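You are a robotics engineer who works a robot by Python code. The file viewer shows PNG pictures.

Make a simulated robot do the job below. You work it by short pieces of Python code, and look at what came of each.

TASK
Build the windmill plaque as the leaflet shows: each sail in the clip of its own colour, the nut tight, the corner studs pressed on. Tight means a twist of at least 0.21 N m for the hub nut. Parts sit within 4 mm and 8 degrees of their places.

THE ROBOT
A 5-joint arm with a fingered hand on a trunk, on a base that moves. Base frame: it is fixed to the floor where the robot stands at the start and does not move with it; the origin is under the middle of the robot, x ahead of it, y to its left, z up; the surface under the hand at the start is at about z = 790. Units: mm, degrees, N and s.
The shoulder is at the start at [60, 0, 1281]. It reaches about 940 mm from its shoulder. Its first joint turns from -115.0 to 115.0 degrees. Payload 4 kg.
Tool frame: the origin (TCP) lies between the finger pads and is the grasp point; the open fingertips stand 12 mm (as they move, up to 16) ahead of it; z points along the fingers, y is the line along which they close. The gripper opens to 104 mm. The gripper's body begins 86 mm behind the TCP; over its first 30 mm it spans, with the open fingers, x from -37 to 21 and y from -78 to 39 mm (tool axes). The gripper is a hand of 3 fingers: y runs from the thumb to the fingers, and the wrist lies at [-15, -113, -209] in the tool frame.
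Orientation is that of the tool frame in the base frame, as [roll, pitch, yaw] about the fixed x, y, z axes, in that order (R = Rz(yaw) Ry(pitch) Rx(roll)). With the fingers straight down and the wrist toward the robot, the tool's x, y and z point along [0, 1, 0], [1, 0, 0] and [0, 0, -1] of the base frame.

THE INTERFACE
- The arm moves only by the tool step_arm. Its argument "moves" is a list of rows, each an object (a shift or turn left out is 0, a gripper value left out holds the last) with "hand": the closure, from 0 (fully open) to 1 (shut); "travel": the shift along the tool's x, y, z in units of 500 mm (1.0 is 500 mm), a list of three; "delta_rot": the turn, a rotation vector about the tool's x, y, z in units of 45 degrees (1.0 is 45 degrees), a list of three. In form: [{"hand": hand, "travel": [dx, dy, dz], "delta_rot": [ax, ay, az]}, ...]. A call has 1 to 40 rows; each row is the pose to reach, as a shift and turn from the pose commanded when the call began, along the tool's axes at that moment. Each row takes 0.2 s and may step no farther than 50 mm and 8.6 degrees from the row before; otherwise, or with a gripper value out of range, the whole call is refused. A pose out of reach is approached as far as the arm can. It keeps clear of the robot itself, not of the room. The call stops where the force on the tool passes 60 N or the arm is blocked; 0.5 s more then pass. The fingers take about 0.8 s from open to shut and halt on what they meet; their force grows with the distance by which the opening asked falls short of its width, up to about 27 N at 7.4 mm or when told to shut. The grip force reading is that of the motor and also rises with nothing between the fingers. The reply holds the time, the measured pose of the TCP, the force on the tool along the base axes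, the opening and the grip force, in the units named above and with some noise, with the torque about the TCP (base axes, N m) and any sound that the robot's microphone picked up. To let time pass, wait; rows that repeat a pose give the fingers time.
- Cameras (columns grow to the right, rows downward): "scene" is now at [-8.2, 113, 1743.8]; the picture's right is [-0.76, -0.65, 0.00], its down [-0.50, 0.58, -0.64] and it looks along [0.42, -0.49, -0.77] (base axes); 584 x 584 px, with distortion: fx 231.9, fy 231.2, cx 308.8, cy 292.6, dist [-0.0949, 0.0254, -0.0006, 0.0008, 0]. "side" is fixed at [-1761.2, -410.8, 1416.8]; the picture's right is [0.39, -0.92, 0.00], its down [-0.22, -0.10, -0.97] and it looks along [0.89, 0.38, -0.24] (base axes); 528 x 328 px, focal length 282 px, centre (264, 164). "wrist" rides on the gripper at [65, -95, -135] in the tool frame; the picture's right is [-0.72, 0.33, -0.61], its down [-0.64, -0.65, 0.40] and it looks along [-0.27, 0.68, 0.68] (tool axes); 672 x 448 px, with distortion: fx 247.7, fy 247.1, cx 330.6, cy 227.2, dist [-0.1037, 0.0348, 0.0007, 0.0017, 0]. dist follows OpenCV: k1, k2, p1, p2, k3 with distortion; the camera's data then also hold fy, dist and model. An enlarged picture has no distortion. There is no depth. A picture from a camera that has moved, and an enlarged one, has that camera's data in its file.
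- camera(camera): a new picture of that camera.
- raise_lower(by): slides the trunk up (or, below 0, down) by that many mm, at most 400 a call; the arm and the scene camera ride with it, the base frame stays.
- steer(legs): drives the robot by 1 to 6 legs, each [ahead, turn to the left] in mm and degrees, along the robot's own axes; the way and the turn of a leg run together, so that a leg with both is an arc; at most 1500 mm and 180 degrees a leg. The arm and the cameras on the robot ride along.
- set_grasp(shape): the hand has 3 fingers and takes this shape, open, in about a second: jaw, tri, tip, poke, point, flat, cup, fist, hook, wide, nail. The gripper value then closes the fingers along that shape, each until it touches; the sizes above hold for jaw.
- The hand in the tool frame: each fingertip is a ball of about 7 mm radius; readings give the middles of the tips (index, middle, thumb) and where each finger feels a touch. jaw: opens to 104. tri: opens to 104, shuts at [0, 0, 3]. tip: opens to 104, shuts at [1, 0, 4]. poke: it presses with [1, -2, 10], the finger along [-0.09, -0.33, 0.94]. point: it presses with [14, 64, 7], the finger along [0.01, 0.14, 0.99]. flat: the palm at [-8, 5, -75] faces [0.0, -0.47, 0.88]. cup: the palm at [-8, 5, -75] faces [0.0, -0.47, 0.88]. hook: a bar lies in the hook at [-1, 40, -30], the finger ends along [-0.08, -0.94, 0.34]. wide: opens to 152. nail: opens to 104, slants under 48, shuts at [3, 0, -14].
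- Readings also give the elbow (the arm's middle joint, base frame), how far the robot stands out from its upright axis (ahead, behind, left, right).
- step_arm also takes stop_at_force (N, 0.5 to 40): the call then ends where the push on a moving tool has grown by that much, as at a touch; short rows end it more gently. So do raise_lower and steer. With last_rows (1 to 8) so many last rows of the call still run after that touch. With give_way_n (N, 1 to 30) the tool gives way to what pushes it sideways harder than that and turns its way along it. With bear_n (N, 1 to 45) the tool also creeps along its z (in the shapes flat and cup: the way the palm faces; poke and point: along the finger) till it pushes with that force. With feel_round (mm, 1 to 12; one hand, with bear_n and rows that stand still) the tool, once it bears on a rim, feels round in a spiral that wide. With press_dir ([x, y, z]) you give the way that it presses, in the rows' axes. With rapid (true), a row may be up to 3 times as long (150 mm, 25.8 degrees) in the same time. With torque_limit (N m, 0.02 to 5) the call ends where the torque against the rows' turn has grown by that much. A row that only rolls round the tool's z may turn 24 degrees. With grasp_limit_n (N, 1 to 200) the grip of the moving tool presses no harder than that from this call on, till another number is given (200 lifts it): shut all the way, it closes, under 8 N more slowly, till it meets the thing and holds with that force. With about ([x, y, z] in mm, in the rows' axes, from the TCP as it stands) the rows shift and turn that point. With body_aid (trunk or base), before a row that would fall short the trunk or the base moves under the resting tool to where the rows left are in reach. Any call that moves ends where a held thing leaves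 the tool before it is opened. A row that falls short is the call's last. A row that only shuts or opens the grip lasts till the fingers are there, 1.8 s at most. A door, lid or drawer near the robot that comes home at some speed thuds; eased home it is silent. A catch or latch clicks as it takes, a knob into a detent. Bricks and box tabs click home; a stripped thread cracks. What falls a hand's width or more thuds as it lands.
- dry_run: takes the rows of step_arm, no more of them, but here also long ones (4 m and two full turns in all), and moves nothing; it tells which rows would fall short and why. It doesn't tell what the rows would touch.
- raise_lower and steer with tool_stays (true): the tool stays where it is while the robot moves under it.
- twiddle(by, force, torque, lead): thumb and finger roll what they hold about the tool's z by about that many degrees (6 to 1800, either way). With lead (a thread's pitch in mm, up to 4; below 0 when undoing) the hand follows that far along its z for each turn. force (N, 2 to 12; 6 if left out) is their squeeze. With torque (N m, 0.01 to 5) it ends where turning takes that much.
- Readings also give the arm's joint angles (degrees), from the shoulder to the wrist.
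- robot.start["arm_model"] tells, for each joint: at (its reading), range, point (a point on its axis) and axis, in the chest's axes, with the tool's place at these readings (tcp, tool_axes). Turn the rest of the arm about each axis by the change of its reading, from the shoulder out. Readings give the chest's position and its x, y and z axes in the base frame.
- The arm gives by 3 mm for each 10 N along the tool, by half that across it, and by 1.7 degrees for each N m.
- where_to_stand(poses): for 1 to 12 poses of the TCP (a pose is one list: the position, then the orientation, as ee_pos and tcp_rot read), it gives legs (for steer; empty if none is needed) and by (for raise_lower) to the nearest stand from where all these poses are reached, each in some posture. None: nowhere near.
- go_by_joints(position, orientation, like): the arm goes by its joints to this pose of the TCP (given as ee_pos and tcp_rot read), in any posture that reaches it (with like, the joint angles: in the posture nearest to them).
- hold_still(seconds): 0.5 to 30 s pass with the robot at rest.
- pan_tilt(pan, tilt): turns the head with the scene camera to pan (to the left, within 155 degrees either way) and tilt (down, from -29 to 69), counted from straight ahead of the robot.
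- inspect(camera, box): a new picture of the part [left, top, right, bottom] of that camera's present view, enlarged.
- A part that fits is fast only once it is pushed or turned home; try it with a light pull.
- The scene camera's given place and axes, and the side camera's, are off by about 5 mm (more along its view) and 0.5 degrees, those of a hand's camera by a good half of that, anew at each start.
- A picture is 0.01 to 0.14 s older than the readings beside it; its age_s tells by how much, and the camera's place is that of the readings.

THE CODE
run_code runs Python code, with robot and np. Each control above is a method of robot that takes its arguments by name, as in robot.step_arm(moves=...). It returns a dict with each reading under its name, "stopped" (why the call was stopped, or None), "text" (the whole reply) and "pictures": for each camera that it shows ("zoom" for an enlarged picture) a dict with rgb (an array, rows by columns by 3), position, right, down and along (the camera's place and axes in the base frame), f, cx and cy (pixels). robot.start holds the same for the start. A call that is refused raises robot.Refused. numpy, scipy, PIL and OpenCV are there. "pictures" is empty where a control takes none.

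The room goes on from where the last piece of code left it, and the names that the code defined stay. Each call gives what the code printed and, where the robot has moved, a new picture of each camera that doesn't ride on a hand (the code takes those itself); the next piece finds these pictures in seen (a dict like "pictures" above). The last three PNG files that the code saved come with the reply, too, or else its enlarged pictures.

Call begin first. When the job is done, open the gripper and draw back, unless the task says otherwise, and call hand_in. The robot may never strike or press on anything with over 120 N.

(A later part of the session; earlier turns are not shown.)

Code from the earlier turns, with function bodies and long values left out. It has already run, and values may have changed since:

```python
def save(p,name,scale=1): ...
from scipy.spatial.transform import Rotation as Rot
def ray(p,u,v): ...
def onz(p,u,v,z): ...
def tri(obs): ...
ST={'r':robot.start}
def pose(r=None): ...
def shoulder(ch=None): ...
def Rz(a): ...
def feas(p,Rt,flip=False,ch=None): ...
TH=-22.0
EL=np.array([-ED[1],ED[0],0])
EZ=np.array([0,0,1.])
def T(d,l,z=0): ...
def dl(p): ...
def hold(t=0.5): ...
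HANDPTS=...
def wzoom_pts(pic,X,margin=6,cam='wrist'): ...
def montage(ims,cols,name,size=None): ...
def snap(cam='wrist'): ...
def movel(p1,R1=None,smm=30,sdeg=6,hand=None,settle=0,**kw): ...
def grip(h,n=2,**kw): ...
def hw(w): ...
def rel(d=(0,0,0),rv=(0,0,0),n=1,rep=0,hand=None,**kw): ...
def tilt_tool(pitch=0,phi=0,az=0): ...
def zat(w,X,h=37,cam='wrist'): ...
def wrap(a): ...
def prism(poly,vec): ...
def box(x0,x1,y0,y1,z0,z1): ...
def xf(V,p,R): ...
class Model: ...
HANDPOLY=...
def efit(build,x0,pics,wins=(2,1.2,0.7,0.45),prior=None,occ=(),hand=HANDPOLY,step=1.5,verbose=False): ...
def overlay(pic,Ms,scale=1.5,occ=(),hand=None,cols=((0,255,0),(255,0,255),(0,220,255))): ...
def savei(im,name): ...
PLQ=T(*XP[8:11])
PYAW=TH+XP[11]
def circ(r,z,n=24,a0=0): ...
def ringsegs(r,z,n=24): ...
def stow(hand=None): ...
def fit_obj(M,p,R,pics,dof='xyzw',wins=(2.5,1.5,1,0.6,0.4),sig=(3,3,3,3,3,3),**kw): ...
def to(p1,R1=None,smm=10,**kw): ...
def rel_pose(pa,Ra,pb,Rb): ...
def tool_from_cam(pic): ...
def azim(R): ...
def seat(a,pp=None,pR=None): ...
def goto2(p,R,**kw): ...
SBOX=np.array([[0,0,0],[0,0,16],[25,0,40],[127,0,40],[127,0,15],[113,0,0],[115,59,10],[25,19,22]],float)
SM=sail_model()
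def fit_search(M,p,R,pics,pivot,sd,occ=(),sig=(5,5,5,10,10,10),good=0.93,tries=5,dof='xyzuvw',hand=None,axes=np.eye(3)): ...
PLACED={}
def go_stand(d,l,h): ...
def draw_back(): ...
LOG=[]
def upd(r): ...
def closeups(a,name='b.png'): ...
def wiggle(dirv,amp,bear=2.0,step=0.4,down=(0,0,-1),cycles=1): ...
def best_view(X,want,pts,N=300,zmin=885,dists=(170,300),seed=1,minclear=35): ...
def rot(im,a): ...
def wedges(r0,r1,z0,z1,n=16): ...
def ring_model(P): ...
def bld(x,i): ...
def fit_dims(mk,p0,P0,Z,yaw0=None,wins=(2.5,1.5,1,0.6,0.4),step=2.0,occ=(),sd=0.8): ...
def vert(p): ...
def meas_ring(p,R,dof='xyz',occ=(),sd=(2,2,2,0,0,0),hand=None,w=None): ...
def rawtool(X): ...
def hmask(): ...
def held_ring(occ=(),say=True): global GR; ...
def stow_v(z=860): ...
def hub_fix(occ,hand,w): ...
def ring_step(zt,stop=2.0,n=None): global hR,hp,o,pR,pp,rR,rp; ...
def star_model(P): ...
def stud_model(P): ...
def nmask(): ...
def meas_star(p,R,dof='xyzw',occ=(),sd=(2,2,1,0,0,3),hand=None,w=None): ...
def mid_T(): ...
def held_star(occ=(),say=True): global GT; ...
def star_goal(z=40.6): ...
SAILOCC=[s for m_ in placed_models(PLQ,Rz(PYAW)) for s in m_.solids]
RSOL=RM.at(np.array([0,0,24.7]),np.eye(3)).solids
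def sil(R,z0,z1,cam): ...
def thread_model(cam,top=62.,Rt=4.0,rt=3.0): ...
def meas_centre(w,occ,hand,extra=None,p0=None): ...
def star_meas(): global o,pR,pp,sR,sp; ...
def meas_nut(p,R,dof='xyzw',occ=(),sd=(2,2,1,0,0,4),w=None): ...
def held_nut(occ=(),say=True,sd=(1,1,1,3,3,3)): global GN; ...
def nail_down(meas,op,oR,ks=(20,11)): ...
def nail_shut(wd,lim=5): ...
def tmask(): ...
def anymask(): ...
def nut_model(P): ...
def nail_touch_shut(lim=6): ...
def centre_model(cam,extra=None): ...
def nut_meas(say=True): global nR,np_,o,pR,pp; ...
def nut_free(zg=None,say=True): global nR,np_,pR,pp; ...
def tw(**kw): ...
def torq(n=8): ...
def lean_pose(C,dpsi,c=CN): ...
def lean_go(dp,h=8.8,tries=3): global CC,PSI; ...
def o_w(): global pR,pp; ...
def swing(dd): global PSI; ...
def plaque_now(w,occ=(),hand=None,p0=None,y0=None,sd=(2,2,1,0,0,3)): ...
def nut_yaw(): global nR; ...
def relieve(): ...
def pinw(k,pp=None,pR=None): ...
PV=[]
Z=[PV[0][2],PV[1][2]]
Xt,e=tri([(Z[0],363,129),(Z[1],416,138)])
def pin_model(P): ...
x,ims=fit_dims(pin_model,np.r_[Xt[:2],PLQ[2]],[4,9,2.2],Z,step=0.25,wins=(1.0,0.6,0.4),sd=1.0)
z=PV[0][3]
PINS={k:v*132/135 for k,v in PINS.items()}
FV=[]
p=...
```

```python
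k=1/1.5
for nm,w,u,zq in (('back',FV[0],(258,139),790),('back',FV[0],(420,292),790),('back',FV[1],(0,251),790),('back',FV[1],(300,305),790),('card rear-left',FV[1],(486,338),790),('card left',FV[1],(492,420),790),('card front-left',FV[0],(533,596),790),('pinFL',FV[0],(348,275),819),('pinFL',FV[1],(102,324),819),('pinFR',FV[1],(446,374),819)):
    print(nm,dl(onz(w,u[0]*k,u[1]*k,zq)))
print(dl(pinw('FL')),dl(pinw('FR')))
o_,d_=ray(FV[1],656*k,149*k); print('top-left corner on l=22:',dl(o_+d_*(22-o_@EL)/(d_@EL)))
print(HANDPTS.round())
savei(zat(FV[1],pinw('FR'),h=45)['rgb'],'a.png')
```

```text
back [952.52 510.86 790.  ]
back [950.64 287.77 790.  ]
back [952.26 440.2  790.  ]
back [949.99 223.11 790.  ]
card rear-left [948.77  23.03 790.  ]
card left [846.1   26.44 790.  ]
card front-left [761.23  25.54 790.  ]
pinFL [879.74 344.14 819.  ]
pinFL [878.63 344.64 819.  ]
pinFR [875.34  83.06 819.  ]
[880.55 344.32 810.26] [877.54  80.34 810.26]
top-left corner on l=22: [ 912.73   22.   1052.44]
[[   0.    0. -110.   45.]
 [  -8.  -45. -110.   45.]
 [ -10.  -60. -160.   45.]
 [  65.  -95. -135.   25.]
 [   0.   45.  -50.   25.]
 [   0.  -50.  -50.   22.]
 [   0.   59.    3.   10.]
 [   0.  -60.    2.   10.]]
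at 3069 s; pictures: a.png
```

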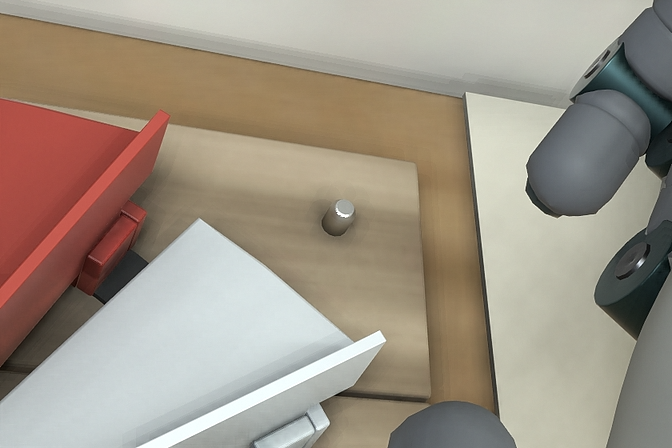

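```python
STUDP=np.array([12.1,9.9,9.2,14.2])
def stud_model(P=STUDP,cam=None):
    R,h1,r2,H=P; n=20
    segs=ringsegs(R,0.2,n)+ringsegs(R,h1,n)+ringsegs(r2,H,14)
    if cam is not None: segs+=sil(R,0.3,h1-0.3,cam)
    return Model([prism(circ(R-0.12,0.2),[0,0,h1-0.2]),np.vstack([circ(R-0.12,h1),circ(r2-0.1,H)])],segs)
UBOX=np.vstack([circ(13,0,12),circ(13,14,12)])
def meas_stud(p,R,dof='xyz',occ=(),sd=(2,2,1,0,0,0),w=None):
    if w is None: hold(); w=snap()
    z=wzoom_pts(w,xf(UBOX,p,R),margin=7); M=stud_model(cam=R.T@(w['position']-p)); sd=tuple(sd[:5])+(0,)
    p1,R1,info=fit_search(M,p,R,[z],p+R@[0,0,7],sd,occ,dof=dof,good=0.8,hand=tmask(),tries=4)
    info['M']=M.at(p1,R1); return p1,R1,info,z,w
draw_back(); stow(hand=hw(34)); go_stand(6,-10,-5)
SLOC={1:T(435,-347,795.6),2:T(381,-345,795.6),3:T(431,-479,795.6),4:T(379,-476,795.6)}
up,uR,z=nail_down(meas_stud,SLOC[3],np.eye(3),ks=(22,))
up,uR,info,z,w=meas_stud(up,uR); print(info['q'],dl(up),azim(pose()[1])-TH)
montage([overlay(z,info['M'],1,(),tmask()),w['rgb']],2,'a.png')
```

```text
base [ 4.2 -9.2 -3.4] [6.9, -10.6, -25.3] [0.4, -10.1, 1142.3] t 3085.4
[ 430.38 -477.03  798.31] 0.857
0.838 obj-mid [-1.76  0.15 23.55] None [0.07, 0.09, 0.06] None
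0.892 [ 430.18 -477.29  798.53] -53.32928886390168
at 3094 s; pictures: scene, side, a.png
```

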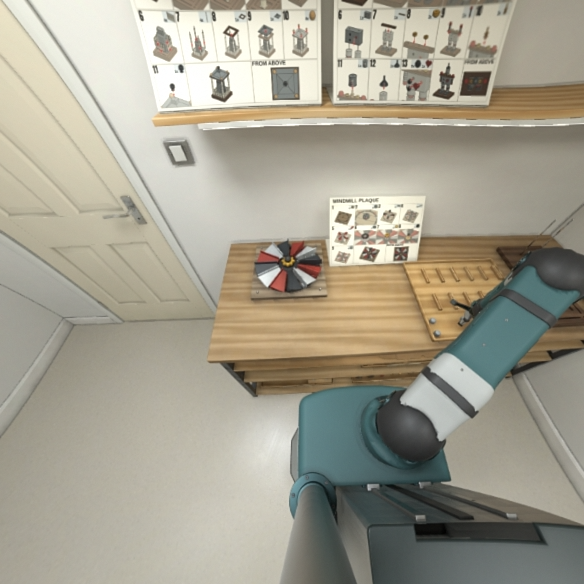

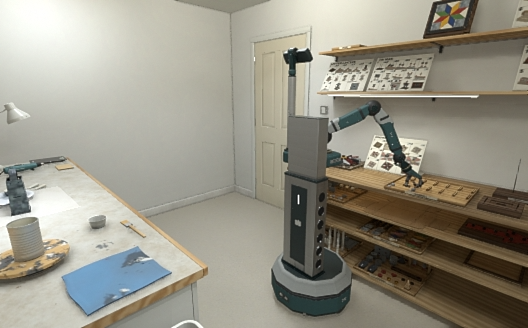

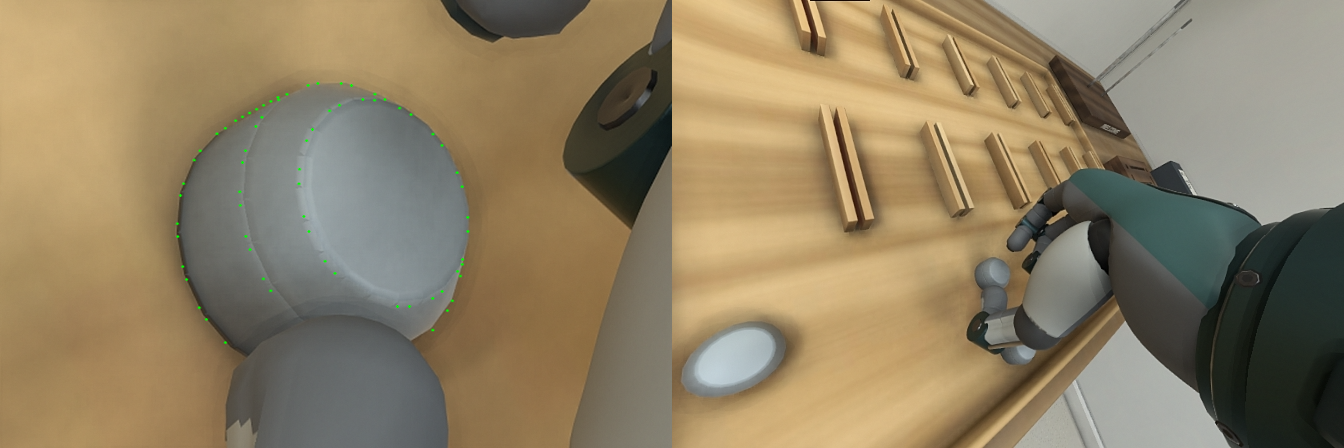

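```python
Ps=[]
for k in range(3):
    hold(); w=snap(); z=wzoom_pts(w,xf(UBOX,up,np.eye(3)),margin=7)
    o_,d_=w['position'],up+[0,0,7]-w['position']; c0=o_+d_*(795.6+7-o_[2])/d_[2]-[0,0,7]
    def b(x,i): return stud_model(x[2:],cam=w['position']-c0).at(np.r_[x[:2],795.6],np.eye(3))
    x,info=efit(b,np.r_[c0[:2],STUDP*1.018],[z],wins=(0.8,0.5,0.35),step=0.6,hand=tmask()); print(dl(np.r_[x[:2],795.6]),x[2:],info['inl'],info['N'],info['med']); Ps.append(x)
STUDP=np.mean(Ps,0)[2:]; stud_model.__defaults__=(STUDP,None); up=np.r_[np.mean(Ps,0)[:2],795.6]
savei(overlay(z,b(x,0),1.3,(),tmask()),'a.png')
```

```text
[ 430.39 -479.31  795.6 ] [12.05 10.75  9.5  14.84] 116 119 0.046
[ 430.38 -479.33  795.6 ] [12.06 10.73  9.52 14.81] 118 119 0.048
[ 430.39 -479.33  795.6 ] [12.05 10.73  9.52 14.81] 116 119 0.048
at 3095 s; pictures: scene, side, a.png
```

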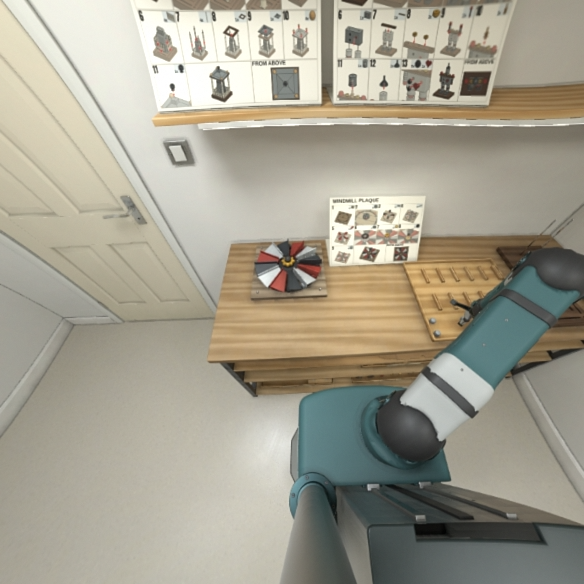

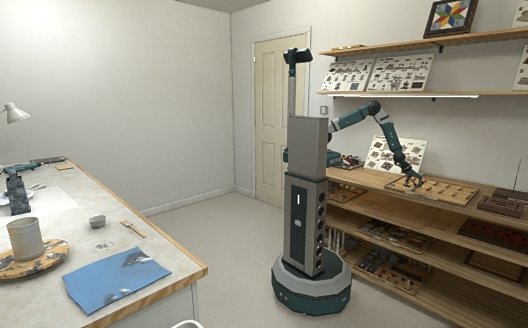

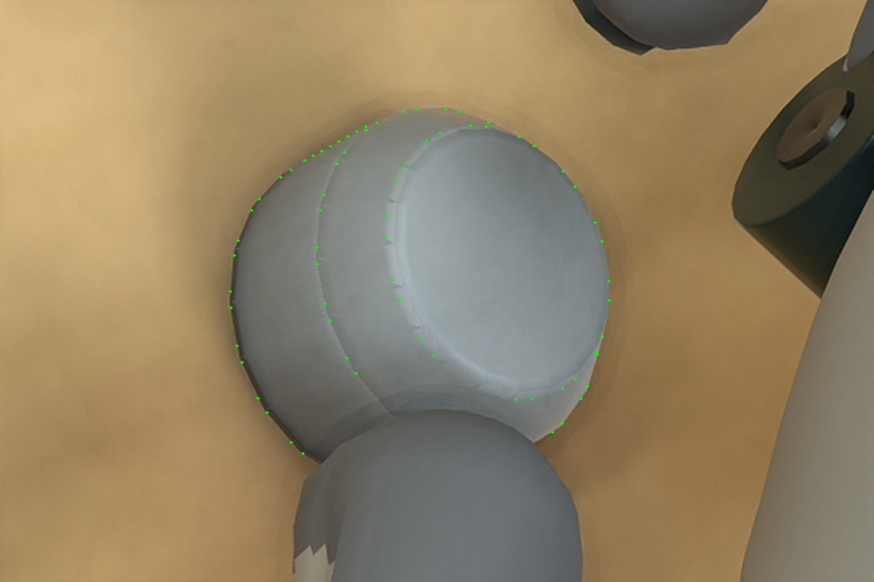

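```python
def stud_center(up,k,tol=0.6,tries=3,dx=0.4):
    for j in range(tries+1):
        up,uR,info,z,w=meas_stud(up,np.eye(3),sd=(1,1,1,0,0,0)); p,R=tool_from_cam(z); d=up+[0,0,k]-(p+R@(mid_T()+[dx,0,0])); e=R.T@d
        print(info['q'],'off',e,ST['r']['mean force'],ST['r'].get('touch'))
        if (abs(e[0])<tol and abs(e[1])<1.0 and abs(e[2])<1.5) or j==tries: break
        rel(d,n=max(2,int(np.linalg.norm(d)/2.5)),stop_at_force=1.5)
    return up
def held_stud(occ=(),say=True,sd=(1,1,1,3,3,0)):
    global GU
    hold(); w=snap(); p,R=tool_from_cam(w)
    a,b,info,z,w=meas_stud(p+R@GU[0],R@GU[1],dof='xyzuv',occ=occ,sd=sd,w=w)
    if info['q']>0.65: GU=rel_pose(p,R,a,b)
    if say: print('stud q',info['q'],'in tool',GU[0],'axis',GU[1][:,2].round(3),'tilt',np.degrees(b[:2,2]).round(1),'w',ST['r']['width'],'gf',ST['r']['gripper_force'],'F',ST['r']['mean force'],ST['r'].get('touch'))
    return a,b,info,z,w
def stud_grip(up,lim=6):
    global GU
    up=stud_center(up,12); nail_touch_shut(lim)
    up,uR,info,z,w=meas_stud(up,np.eye(3),sd=(1.5,1.5,1,0,0,0)); GU=rel_pose(*tool_from_cam(z),up,uR); print(info['q'],GU[0],GU[0]-mid_T())
    rel((0,0,8),n=2); o=held_stud(); rel((0,0,8),n=2); hold(2); o=held_stud()
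    savei(overlay(o[3],o[2]['M'],0.8,(),tmask()),'a.png'); return o
o=stud_grip(up)
```

```text
0.972 off [-3.06  1.74 14.35] [0.03, -0.1, -0.39] None
0.93 off [ 0.16 -0.58 -0.22] [-0.23, -0.16, 0.01] None
True [-0.05, 0.44, 1.65] [[4.8, 19.8, -6.3], None, None]
[-0.56, 0.77, 3.33] 18.0 5.7 [[2.7, 16.3, -14.9], [-8.7, -2.4, -59.3], [3.4, -17.8, -15.0]] [[1.8, 11.8, -11.7], None, [4.5, -11.9, -15.1]]
0.944 [ 1.94 -0.25 -6.09] [-1.11  0.5   8.86]
stud q 0.919 in tool [ 2.33 -1.09 -6.66] axis [-0.01  0.04 -1.  ] tilt [-0.2 -2.7] w 17.6 gf 5.9 F [-0.37, 0.05, -0.06] [[1.4, 11.1, -11.7], None, [3.9, -11.4, -13.6]]
stud q 0.973 in tool [ 2.29 -1.08 -6.63] axis [-0.01  0.04 -1.  ] tilt [-0.1 -2.8] w 17.6 gf 5.9 F [0.07, -0.03, -0.46] [[0.8, 11.4, -11.5], None, [4.9, -12.2, -13.9]]
at 3108 s; pictures: scene, side, a.png
```

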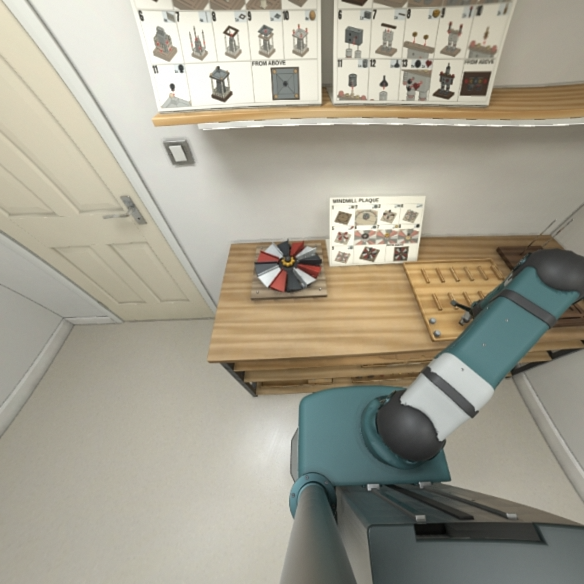

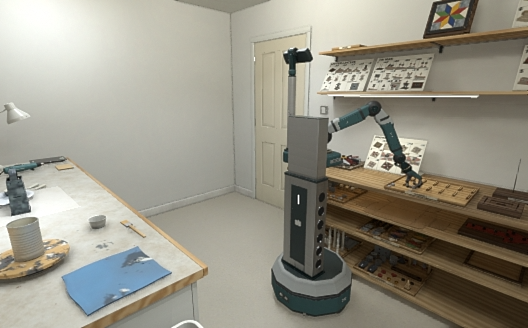

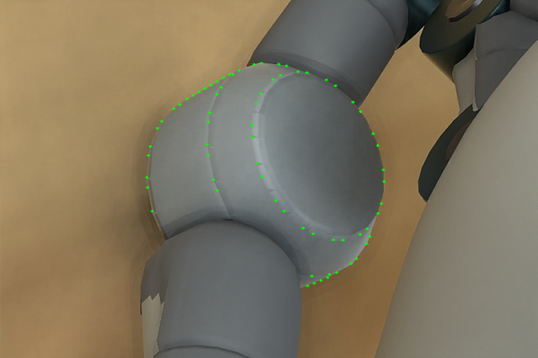

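```python
def pin_model(P=(4.05,9,2.97)):
    R,H,rt=P
    return Model([prism(circ(R-0.1,0,12),[0,0,H-3]),np.vstack([circ(R-0.1,H-3,12),circ(rt,H,12)])],ringsegs(R,0,10)+ringsegs(rt,H,6))
PINM=pin_model()
def corner_model(key,ex=160.,ey=160.):
    sx,sy=np.sign(PINS[key][:2]); segs=[((sx*ex,sy*(ey-3),0),(sx*ex,sy*50,0)),((sx*(ex-3),sy*ey,0),(sx*50,sy*ey,0))]
    return Model([box(-158,158,-158,158,-20,-0.3)],segs)
def near_sails(key):
    a0=np.degrees(np.arctan2(*PINS[key][1::-1])); M=None
    for a,v in PLACED.items():
        if abs(wrap(a+10-a0))<62: M=SM.at(*v) if M is None else M+SM.at(*v)
    return M
def level_for(p_stud):
    "tool pose that holds the stud upright at p_stud, as far as the arm can"
    R=vert(p_stud); ax=R@GU[1][:,2]; x=R[:,0]
    th=np.arctan2(np.cross(ax,EZ)@x,ax@EZ); R=Rot.from_rotvec(x*th).as_matrix()@R
    for _ in range(3): R=feas(p_stud-R@GU[0],R)
    return p_stud-R@GU[0],R
CAL={}
def pin_first(key):
    global o,up,uR,PP0
    o=held_stud(say=False); up,uR=o[:2]; w=o[4]; occ=o[2]['M'].solids; R0=Rz(PYAW)
    zp=zat(w,pinw(key)+[0,0,5],h=16); zm=zat(w,PLQ+R0@PINS[key]*0.93,h=85)
    a,b,i1=fit_search(PINM,pinw(key),R0,[zp],pinw(key),(2,2,0.01,0,0,0),occ,dof='xy',hand=tmask(),good=0.8,tries=4)
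    a,b,i1=fit_obj(PINM,a,R0,[zp],dof='xy',wins=(0.6,0.4),occ=occ,hand=tmask(),step=0.25)
    PP0=a-R0@PINS[key]
    x,i2=efit(lambda x,i:corner_model(key,*x).at(PP0,R0),[159.5,159.5],[zm],wins=(2.5,1.5,1,0.6),occ=occ+SAILOCC,hand=tmask(),prior=lambda x:(np.array(x)-159.5)*0.02); CAL[key]=x
    print('pin',R0.T@(a-PLQ),i1['inl'],i1['N'],'edges',x,i2['inl'],i2['N'],'stud-pin',R0.T@(up-a),'tilt',np.degrees(R0.T@uR[:,2])[:2].round(1))
    montage([overlay(zp,PINM.at(a,R0),1,occ,tmask()),overlay(zm,[corner_model(key,*x).at(PP0,R0),o[2]['M']],1,SAILOCC,tmask())],2,'a.png'); return a
rel((0,0,22),n=3); stow_v(835)
def to_pin(key,h=32,back=110):
    p,R=level_for(pinw(key)+[0,0,h]); u=shoulder()-p; u[2]=0; u/=np.linalg.norm(u)
    goto2(p+u*back+[0,0,8],R,minclear=12,smm=22,sdeg=3.5); r=movel(p+[0,0,8],R,smm=12,stop_at_force=3); assert not r['stopped']; to(p,R,smm=5)
to_pin('NL'); pin=pin_first('NL')
```

```text
pin [-132.49  132.77   -0.01] 38 50 edges [160.14 159.44] 94 110 stud-pin [-2.19 -0.83 33.81] tilt [ 1.5 -1.7]
at 3124 s; pictures: scene, side, a.png
```

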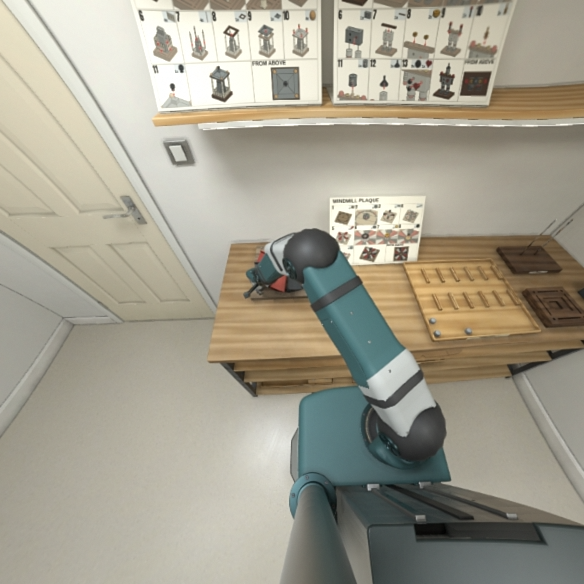

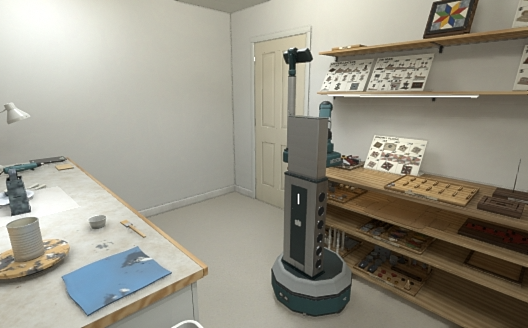

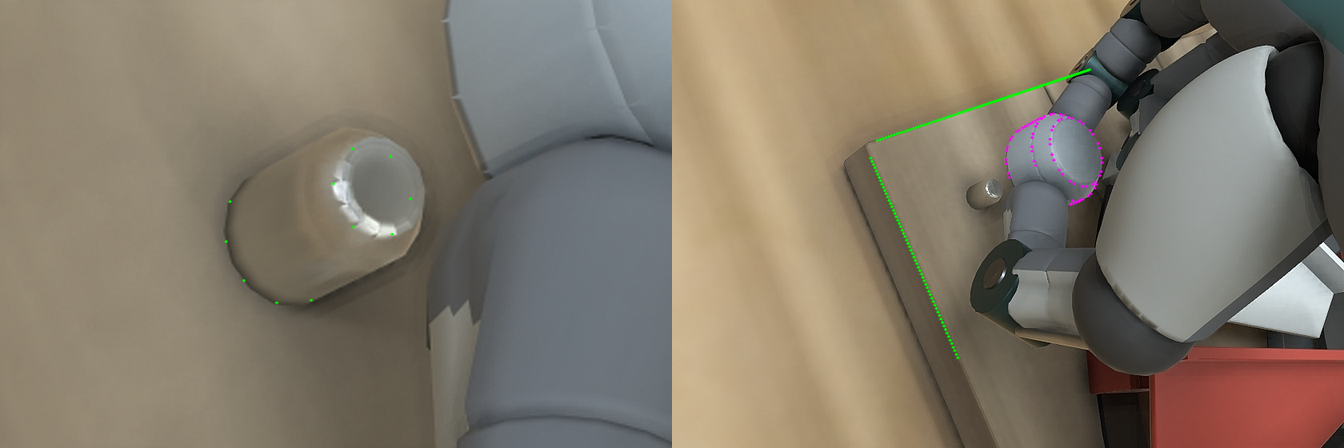

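```python
def pin_track(key,say=True):
    global o,up,uR,pin
    o=held_stud(say=False); up,uR=o[:2]; w=o[4]; occ=o[2]['M'].solids; R0=Rz(PYAW); zm=zat(w,PLQ+R0@PINS[key]*0.98,h=70)
    M=corner_model(key,*CAL[key])+Model(PINM.solids,PINM.segs[:10]).at(PINS[key],np.eye(3))
    a,b,i2=fit_obj(M,PP0,R0,[zm],dof='xy',wins=(2.5,1.5,1,0.6),occ=occ+SAILOCC,hand=nmask(),step=1.0); pin=a+R0@PINS[key]
    if say: print('stud-pin',R0.T@(up-pin),'tilt',np.degrees(R0.T@uR[:,2])[:2].round(1),'q',o[2]['q'],i2['inl'],i2['N'],'F',ST['r']['mean force'],'in tool',GU[0],'w',ST['r']['width'])
    montage([overlay(o[3],o[2]['M'],1,(),tmask()),overlay(zm,[M.at(a,R0),o[2]['M']],1,SAILOCC,nmask())],2,'a.png')
def stud_align(key):
    for k in range(5):
        d=pin+[0,0,11.8]-up
        if k and np.linalg.norm(d[:2])<0.55 and abs(d[2])<1.2: break
        r=rel(d,n=max(2,int(abs(d[2])/2.5)),stop_at_force=1.5); pin_track(key)
        if r['stopped']: print('stopped',ST['r'].get('touch')); return False
    return True
if stud_align('NL'):
    r=rel((0,0,-12),n=16,stop_at_force=2.0); print(r['stopped']); pin_track('NL')
```

```text
stud-pin [ 0.14  0.11 11.41] tilt [ 2.1 -1.8] q 0.892 100 105 F [-0.01, 0.07, -0.28] in tool [ 3.01 -1.4  -7.28] w 17.7
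stopped in row 8: the force on the tool changed by as much as was asked; the commanded pose now lies on the row's line, as far along as the tool got
stud-pin [0.47 0.06 7.13] tilt [ 2.2 -1.3] q 0.944 92 98 F [0.86, 0.05, 0.63] in tool [ 2.92 -1.18 -7.35] w 17.8
at 3129 s; pictures: scene, side, a.png
```

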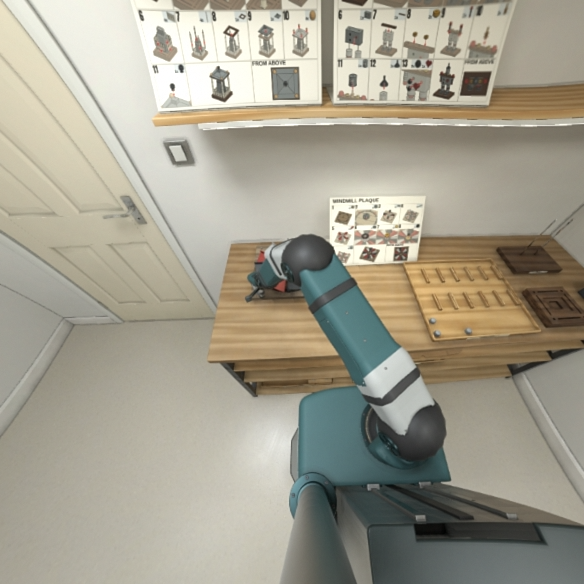

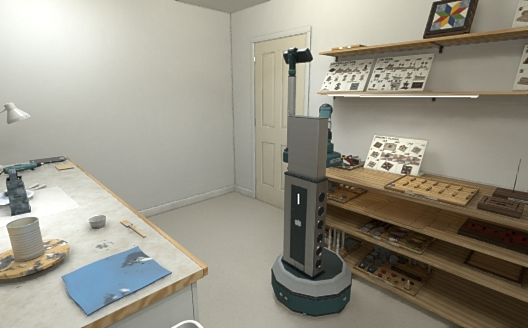

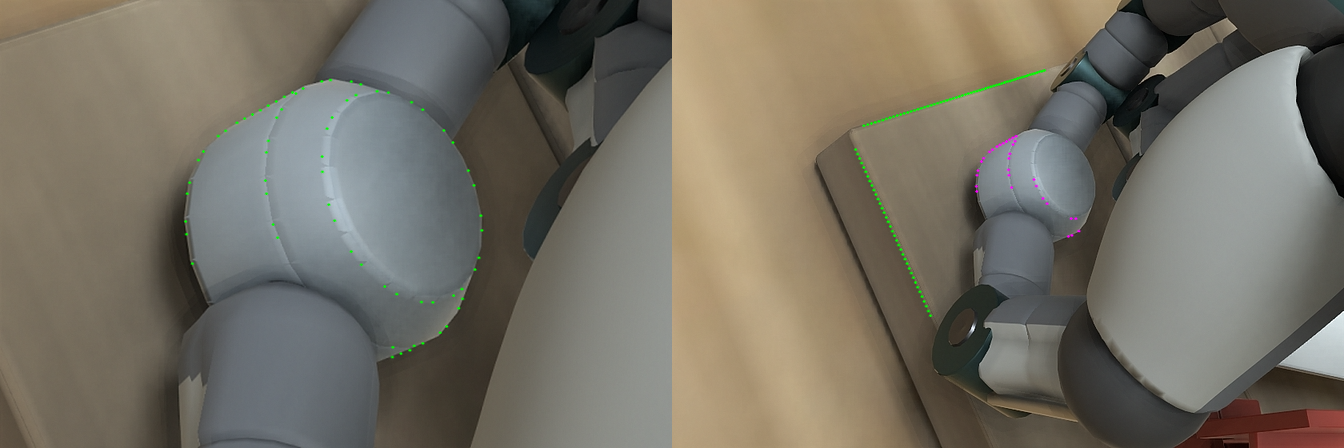

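```python
F=np.array(ST['r']['mean force']); F[2]=0
r=rel(F*0.5+[0,0,-0.6],n=4,rep=5,bear_n=3); print(r['stopped'],r['contact_force']); pin_track('NL'); print(ST['r'].get('touch'))
```

```text
None [-1.6, -0.2, 2.1]
stud-pin [ 1.15  0.55 -0.74] tilt [1.1 1.3] q 0.917 76 87 F [-0.27, -0.35, 2.33] in tool [ 2.51 -1.13 -7.51] w 17.9
[[1.5, 11.4, -12.9], None, [3.0, -14.0, -12.9]]
at 3132 s; pictures: scene, side, a.png
```

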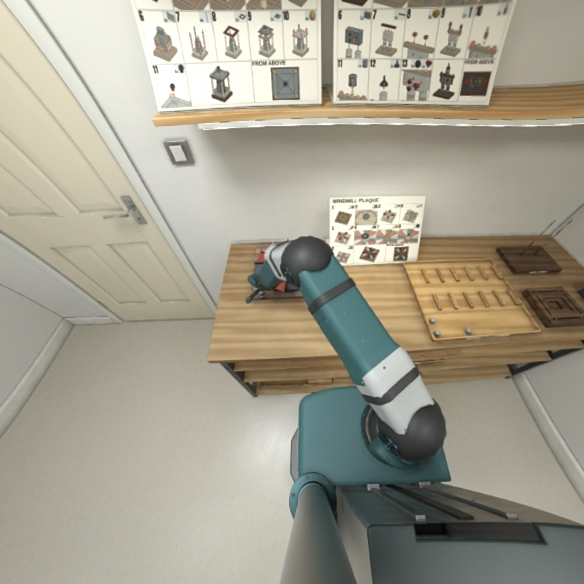

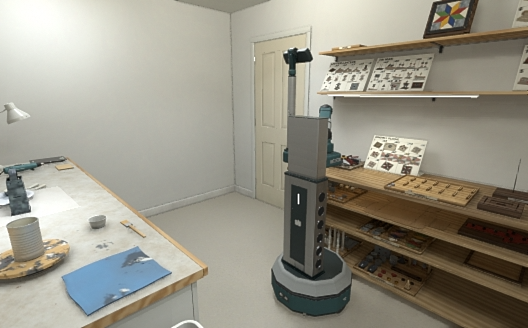

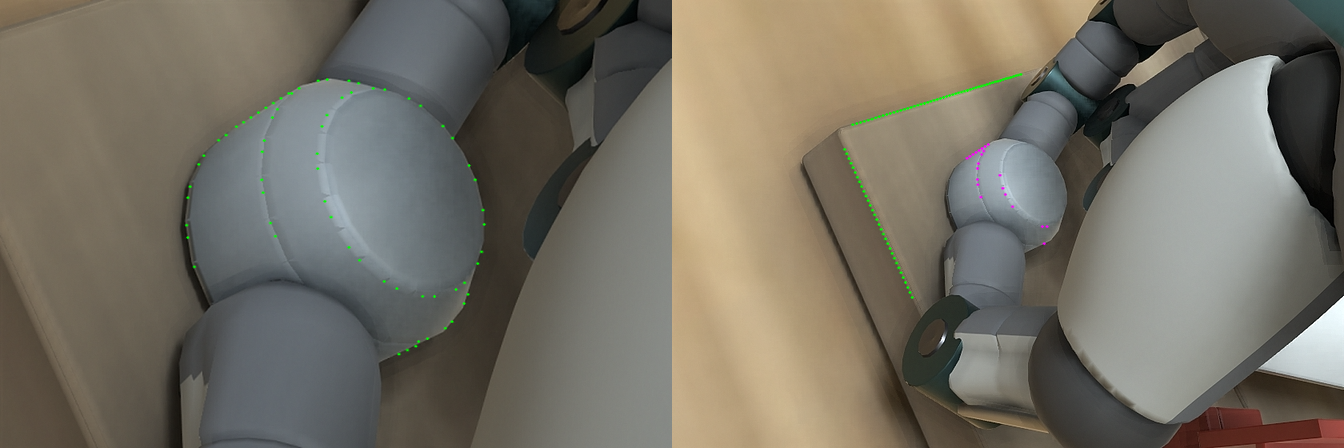

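```python
def stud_free(key,name='a.png',mask=None):
    hold(); w=snap(); R0=Rz(PYAW); mask=tmask() if mask is None else mask
    occ=stud_model().at(pinw(key),R0).solids; zm=zat(w,PLQ+R0@PINS[key]*0.98,h=60)
    M=corner_model(key,*CAL[key]); a,b,i2=fit_obj(M,PP0,R0,[zm],dof='xy',wins=(2.5,1.5,1,0.6),occ=occ+SAILOCC,hand=mask,step=1.0); pin=a+R0@PINS[key]
    z=wzoom_pts(w,xf(UBOX,pin,R0),margin=6); S=stud_model(cam=R0.T@(w['position']-pin))
    s1,r1,i1=fit_search(S,pin+[0,0,0.5],R0,[z],pin,(.01,.01,1.5,0,0,0),SAILOCC,dof='z',hand=mask,good=0.7,tries=3)
    s2,r2,i3=fit_obj(S,s1,R0,[z],dof='xyz',wins=(0.8,0.5,0.4),occ=SAILOCC,hand=mask,step=0.8)
    print(key,'height on axis',round((s1-pin)[2],2),i1['q'],'free fit',R0.T@(s2-pin),i3['inl'],i3['N'],'edges',i2['inl'],i2['N'])
    montage([z['rgb'],overlay(zm,[M.at(a,R0),S.at(s1,r1)],1,SAILOCC,mask)],2,name); return pin,s1,z
rel((0,0,0.8)); grip(hw(32),n=3); r=rel((0,0,35),n=6,stop_at_force=3); print(r['stopped'])
pin,s1,zb=stud_free('NL')
rel((0,0,40),n=4); r=upd(robot.set_grasp(shape='poke')); print(r['fingertips'],r['width']); hold(); print(ST['r']['fingertips']); save(snap(),'b.png')
```

```text
None
NL height on axis -0.46 0.583 free fit [ 0.17  0.44 -0.81] 79 82 edges 145 165
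[[0.6, 4.1, 4.0], [-8.6, -2.8, -41.2], [10.0, 0.4, -39.0]] 0.0
[[2.1, -1.2, 2.5], [-9.7, -4.4, -47.9], [5.9, -2.5, -41.0]]
at 3139 s; pictures: scene, side, a.png, b.png
```

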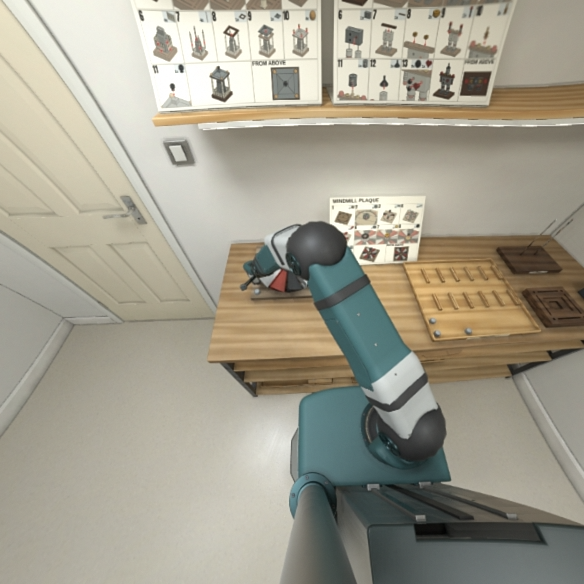

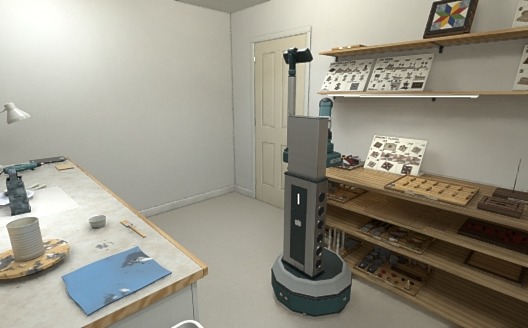

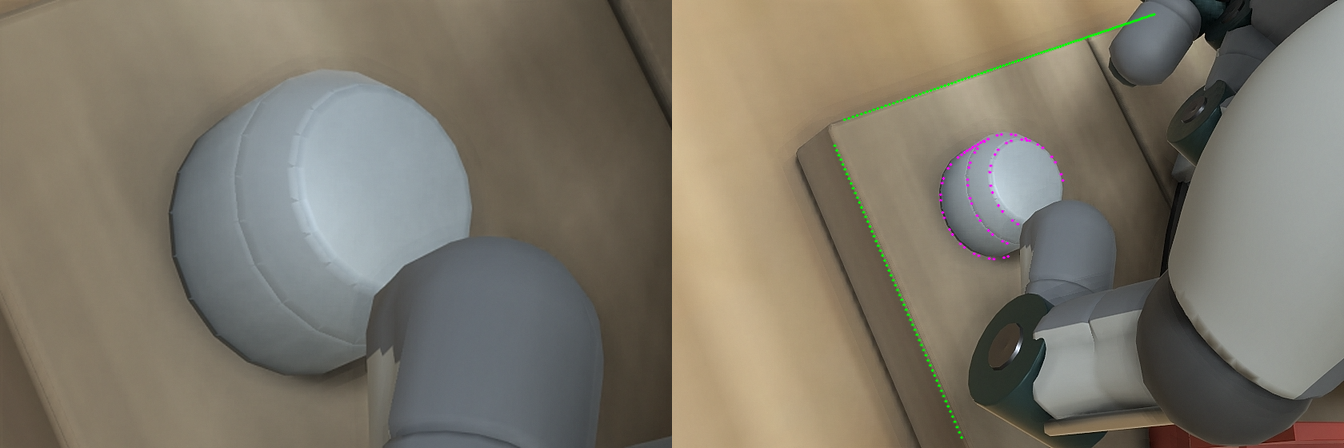

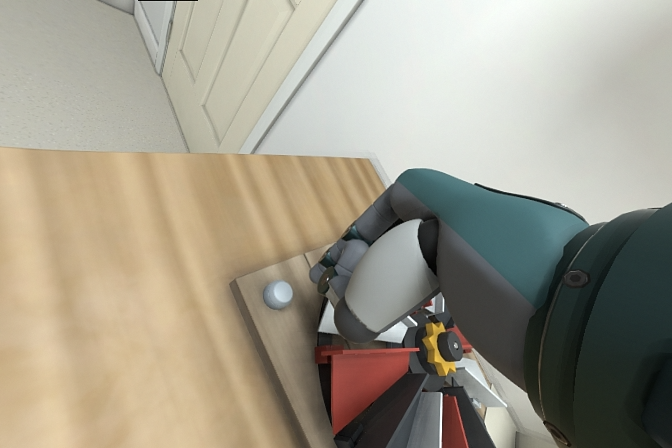

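```python
def press(key,top,levels=(8,16,25),R=None):
    f=np.array(ST['r']['fingertips'][0]); R=vert(top) if R is None else R
    for _ in range(3): R=feas(top+[0,0,7.5]-R@f,R)
    t=top+[0,0,7.5]-R@f; to(t+[0,0,25],R,smm=12); r=to(t+[0,0,6],R,smm=4,stop_at_force=2); assert not r['stopped']
    hold(); p,R=pose(); e=top-(p+R@f); print('off',R.T@e)
    if np.linalg.norm(e[:2])>1.5: rel(np.r_[e[:2],0],n=2)
    r=rel((0,0,-12),n=12,stop_at_force=2.5); hold(); z0=pose()[0][2]; print('touch',r['stopped'] is not None,ST['r'].get('touch'),ST['r']['mean force'])
    for L in levels:
        R=pose()[1]; r=upd(robot.step_arm(moves=[{'travel':[0,0,0]}]*8,bear_n=L,press_dir=list(map(float,R.T@[0,0,-1.])))); hold()
        print(L,'F',ST['r']['mean force'],'dz',round(pose()[0][2]-z0,1),ST['r']['fingertips'][0],ST['r'].get('touch'),r['stopped'],[k for k in r if k not in KEYS0])
    save(zat(snap(),top,h=30),'b.png',0.7)
    rel((0,0,12),n=6); rel((0,0,38),n=4)
KEYS0=set(ST['r'].keys())|{'touch','joints allow a turn about the tool\'s z of'}
press('NL',s1+[0,0,14.8])
pin,s1,zb=stud_free('NL',mask=HANDPOLY)
```

```text
off [-0.18  0.6  13.32]
SOUND 3144.1 ['heard: snap']
touch True [[2.0, 4.2, 11.0], None, None] [0.52, -0.24, 1.02]
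8 F [-2.36, -1.01, 7.58] dz -0.6 [1.4, -1.8, 3.4] [[1.7, 3.0, 10.0], None, None] None []
16 F [-3.72, -1.54, 14.91] dz -0.6 [1.4, -1.8, 3.4] [[1.9, 2.6, 9.8], None, None] None []
25 F [-6.05, -4.02, 26.97] dz -0.7 [1.4, -1.8, 3.4] [[0.4, 1.9, 10.4], None, None] None []
NL height on axis -0.25 0.956 free fit [ 0.3  -0.1  -0.75] 98 101 edges 140 140
at 3156 s; pictures: scene, side, b.png, a.png
```

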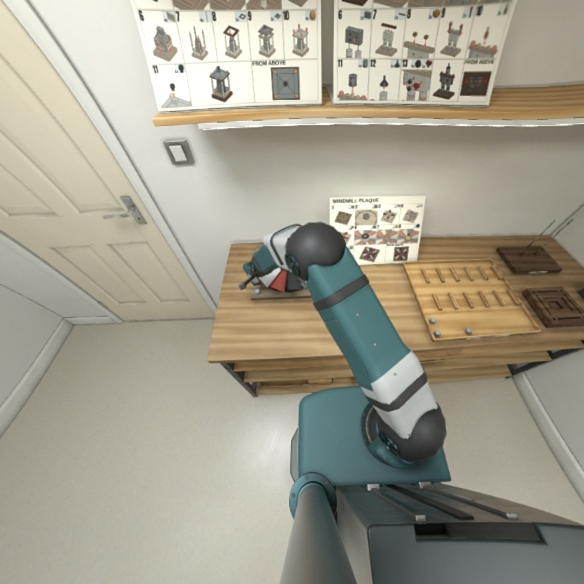

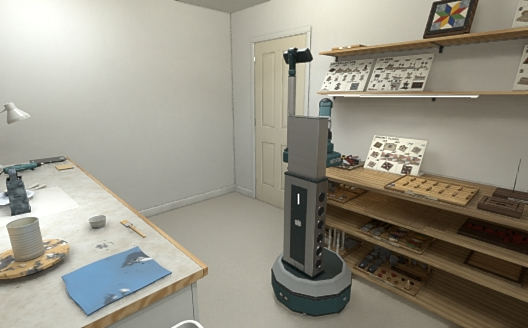

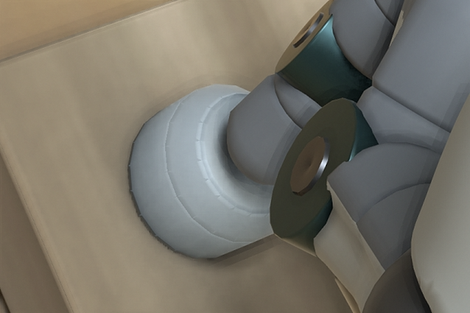

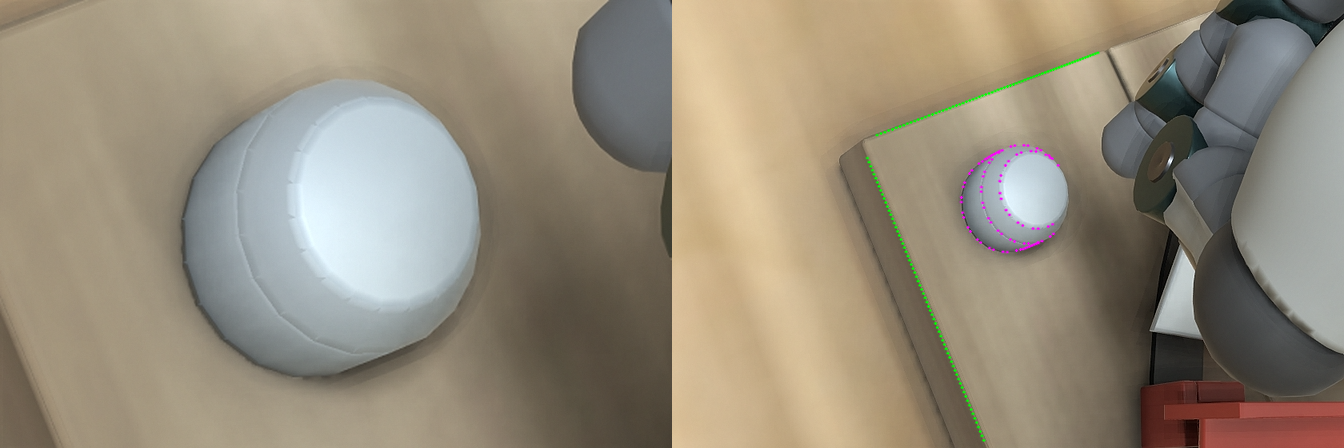

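```python
def sail_press(a,L=10,xs=100):
    sp_,sR_=seat(a); top=sp_+sR_@[xs,0,38.7]; f=np.array(ST['r']['fingertips'][0]); R=vert(top)
    for _ in range(3): R=feas(top+[0,0,7.5]-R@f,R)
    t=top+[0,0,7.5]-R@f; p=pose()[0]
    if p[2]<t[2]+20: to([p[0],p[1],t[2]+25],smm=12)
    to(t+[0,0,25],R,smm=15); r=to(t+[0,0,8],R,smm=5,stop_at_force=2); hold(); w=snap()
    z=wzoom_pts(w,xf(SBOX,sp_,sR_),margin=6); occ=[s for k,v in PLACED.items() if k!=a for s in SM.at(*seat(k)).solids]+[xf(s_,PLQ,np.eye(3)) for s_ in RSOL]
    s1,r1,info=fit_search(SM,sp_,sR_,[z],sp_+sR_@[60,0,8],(.7,.7,.7,1.5,.5,.5),occ,good=0.85,axes=sR_)
    p,R=tool_from_cam(z); e=s1+r1@[xs,0,38.7]-(p+R@f); print('q',info['q'],'off',sR_.T@e)
    if abs(e@sR_[:,1])>0.7: rel(sR_[:,1]*(e@sR_[:,1]),n=2)
    r=rel((0,0,-13),n=13,stop_at_force=2.5); hold(); z0=pose()[0][2]; print('touch',r['stopped'] is not None,ST['r'].get('touch'),ST['r']['mean force'])
    if r['stopped']:
        R=pose()[1]; r=upd(robot.step_arm(moves=[{'travel':[0,0,0]}]*8,bear_n=L,press_dir=list(map(float,R.T@[0,0,-1.])))); hold(); print('F',ST['r']['mean force'],'dz',round(pose()[0][2]-z0,1),ST['r'].get('touch'))
    save(zat(snap(),top,h=60),'b.png',0.8)
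    rel((0,0,10),n=4); rel((0,0,20),n=2)
sail_press(150)
```

```text
q 0.892 off [  0.87  -1.81 -15.44]
touch True [[-3.0, 3.7, 10.5], None, None] [0.1, 0.27, 1.9]
F [1.19, -0.71, 10.0] dz -0.9 [[-1.8, 2.7, 10.4], None, None]
at 3168 s; pictures: scene, side, b.png
```

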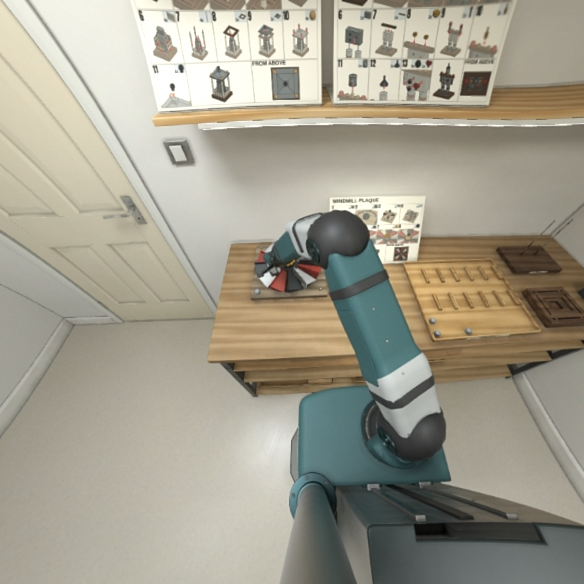

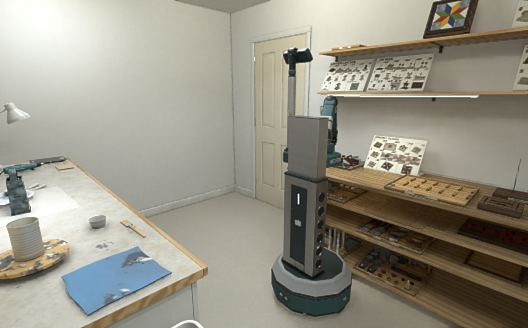

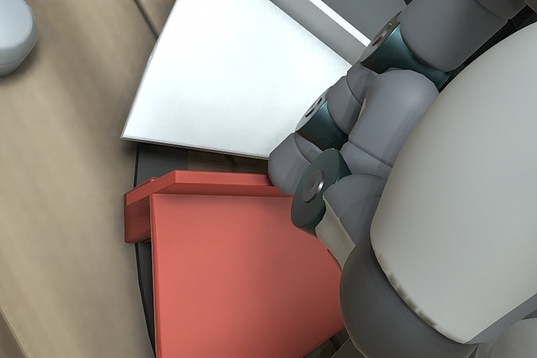

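```python
def pull_test(key,R=None):
    p=pose()[0]
    if p[2]<900: to([p[0],p[1],905],smm=15)
    upd(robot.set_grasp(shape='nail')); grip(hw(33),n=3)
    pin=PP0+Rz(PYAW)@PINS[key]; t=pin+[0,0,70]; R=vert(t) if R is None else feas(t,R); to(t,R,smm=15)
    t=pin+[0,0,25]-R@mid_T(); to(t,feas(t,R),smm=8,stop_at_force=2)
    u=stud_center(pin,12); r=rel((0,0,-3.2),n=4,stop_at_force=1.5)
    grip(1.0,n=3,grasp_limit_n=7); hold(); F0=np.array(ST['r']['mean force']); z0=pose()[0][2]; print(F0,ST['r']['width'],ST['r'].get('touch'))
    for k in range(5):
        r=rel((0,0,0.6),n=2); hold(); F=ST['r']['mean force']; print('pull',F,round(pose()[0][2]-z0,1))
        if F[2]<-2.5: break
    rel((0,0,-0.5)); grip(hw(33),n=3); rel((0,0,35),n=6,stop_at_force=3); return stud_free(key)
pull_test('NL');
```

```text
0.939 off [-2.05  0.47 12.73] [0.0, -0.02, 0.18] None
0.977 off [-0.36  0.82  0.01] [0.54, 0.11, 0.2] None
[2.43 0.88 0.86] 17.9 [[0.3, 11.2, -11.5], None, [2.8, -11.6, -16.9]]
pull [4.09, 0.36, 0.65] 0.1
pull [1.94, 2.11, 0.09] 0.2
pull [2.13, 2.12, -0.1] 0.2
pull [2.03, 2.08, -1.55] 0.8
pull [1.84, 2.6, -1.47] 1.0
NL height on axis -0.35 0.977 free fit [ 0.5  -0.02 -1.05] 95 97 edges 149 165
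at 3193 s; pictures: scene, side, a.png
```

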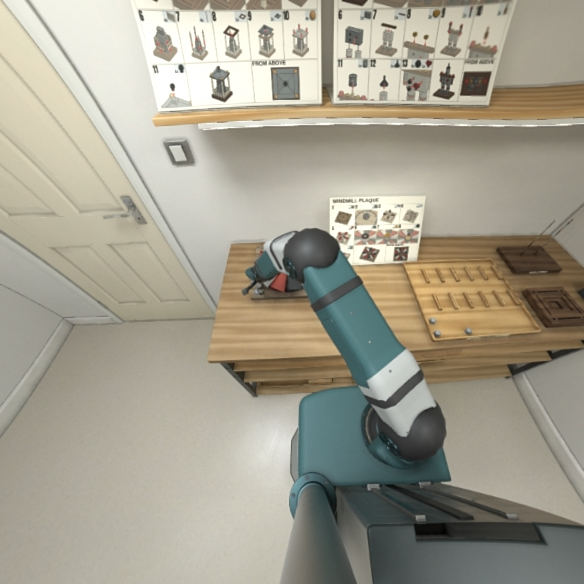

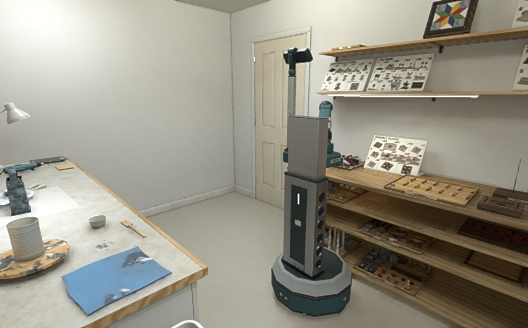

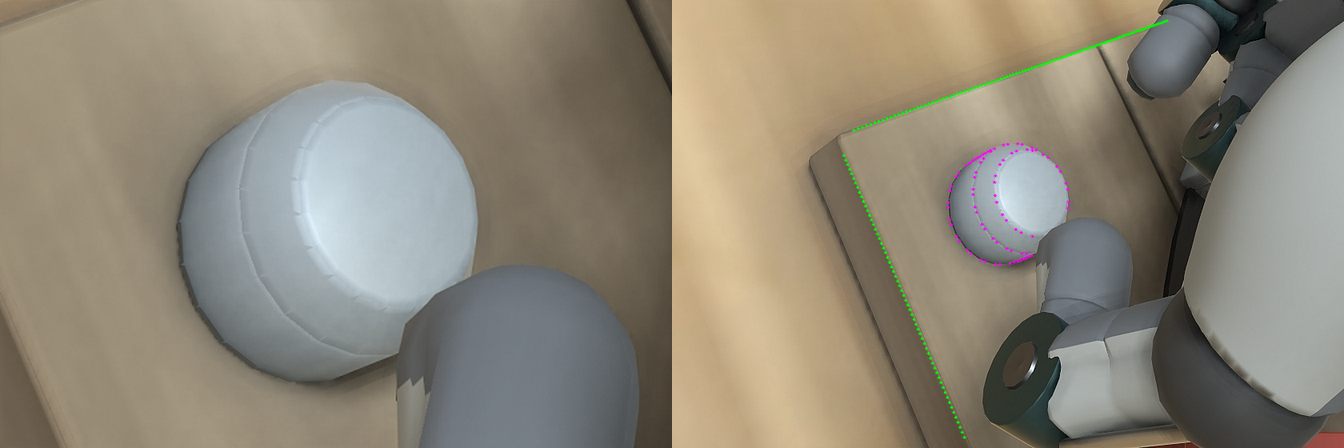

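```python
def poke_mask(): return HANDPOLY
def stud_look(p):
    hold(); w=snap(); z=wzoom_pts(w,xf(UBOX,p,np.eye(3)),margin=9); M=stud_model(cam=w['position']-p)
    a,b,info=fit_search(M,p,np.eye(3),[z],p+[0,0,7],(3,3,.01,0,0,0),(),dof='xy',good=0.8,hand=HANDPOLY,tries=4); return a,info['q'],overlay(z,M.at(a,b),0.6,(),HANDPOLY)
def drag(i,dest):
    f=np.array(ST['r']['fingertips'][0]); p=SLOC[i]; t=p+[0,0,60]; goto2(t+[0,0,25],vert(t),minclear=15); to(t,vert(t),smm=12)
    p,q,im=stud_look(p); print('stud',i,dl(p),q); assert q>0.6
    t=p+[0,0,14.8+7.5+4]; R=vert(t); u=dest-p; u[2]=0; L=np.linalg.norm(u); u/=L
    t=t-R@(f+[0,3,0]); to(t,feas(t,R),smm=6,stop_at_force=2); r=rel((0,0,-8),n=8,stop_at_force=1.5); hold(); print(r['stopped'] is not None,ST['r'].get('touch'),ST['r']['mean force'])
    p0,R0=pose(); R1=feas(p0+u*L,R0); n=int(L/3)+1
    r=rel(u*L,Rot.from_matrix(R1@R0.T).as_rotvec(degrees=True),n=n,bear_n=2.0,press_dir=list(map(float,R0.T@[0,0,-1.]))); print(r['stopped'],r['contact_force'],r.get('touch'))
    rel((0,0,38),n=5); p,q,im2=stud_look(np.r_[dest[:2],795.6]); SLOC[i]=p; print('now',dl(p),q); return [im,im2]
draw_back(); stow(); upd(robot.set_grasp(shape='poke')); hold(1)
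ims=drag(4,T(425,-480,795.6))+drag(1,T(442,-400,795.6)); montage(ims,2,'a.png')
```

```text
stud 4 [ 378.02 -475.69  795.59] 0.978
True None [-0.2, 0.09, -0.25]
None [0.8, -0.1, 0.6] None
numpy/_core/fromnumeric.py:3860: RuntimeWarning: Mean of empty slice.
  return _methods._mean(a, axis=axis, dtype=dtype,
numpy/_core/_methods.py:144: RuntimeWarning: invalid value encountered in scalar divide
  ret = ret.dtype.type(ret / rcount)
now [ 423.52 -480.24  795.59] 0.0
stud 1 [ 435.19 -347.43  795.59] 0.938
STOPPED stopped in row 6: the force on the tool changed by as much as was asked; the commanded pose now lies on the row's line, as far along as the tool got
True [[5.3, 1.2, 11.0], None, None] [0.12, 0.36, 0.6]
None [-0.3, 0.5, 0.1] None
now [ 440.52 -400.24  795.59] 0.0
at 3228 s; pictures: scene, side, a.png
```

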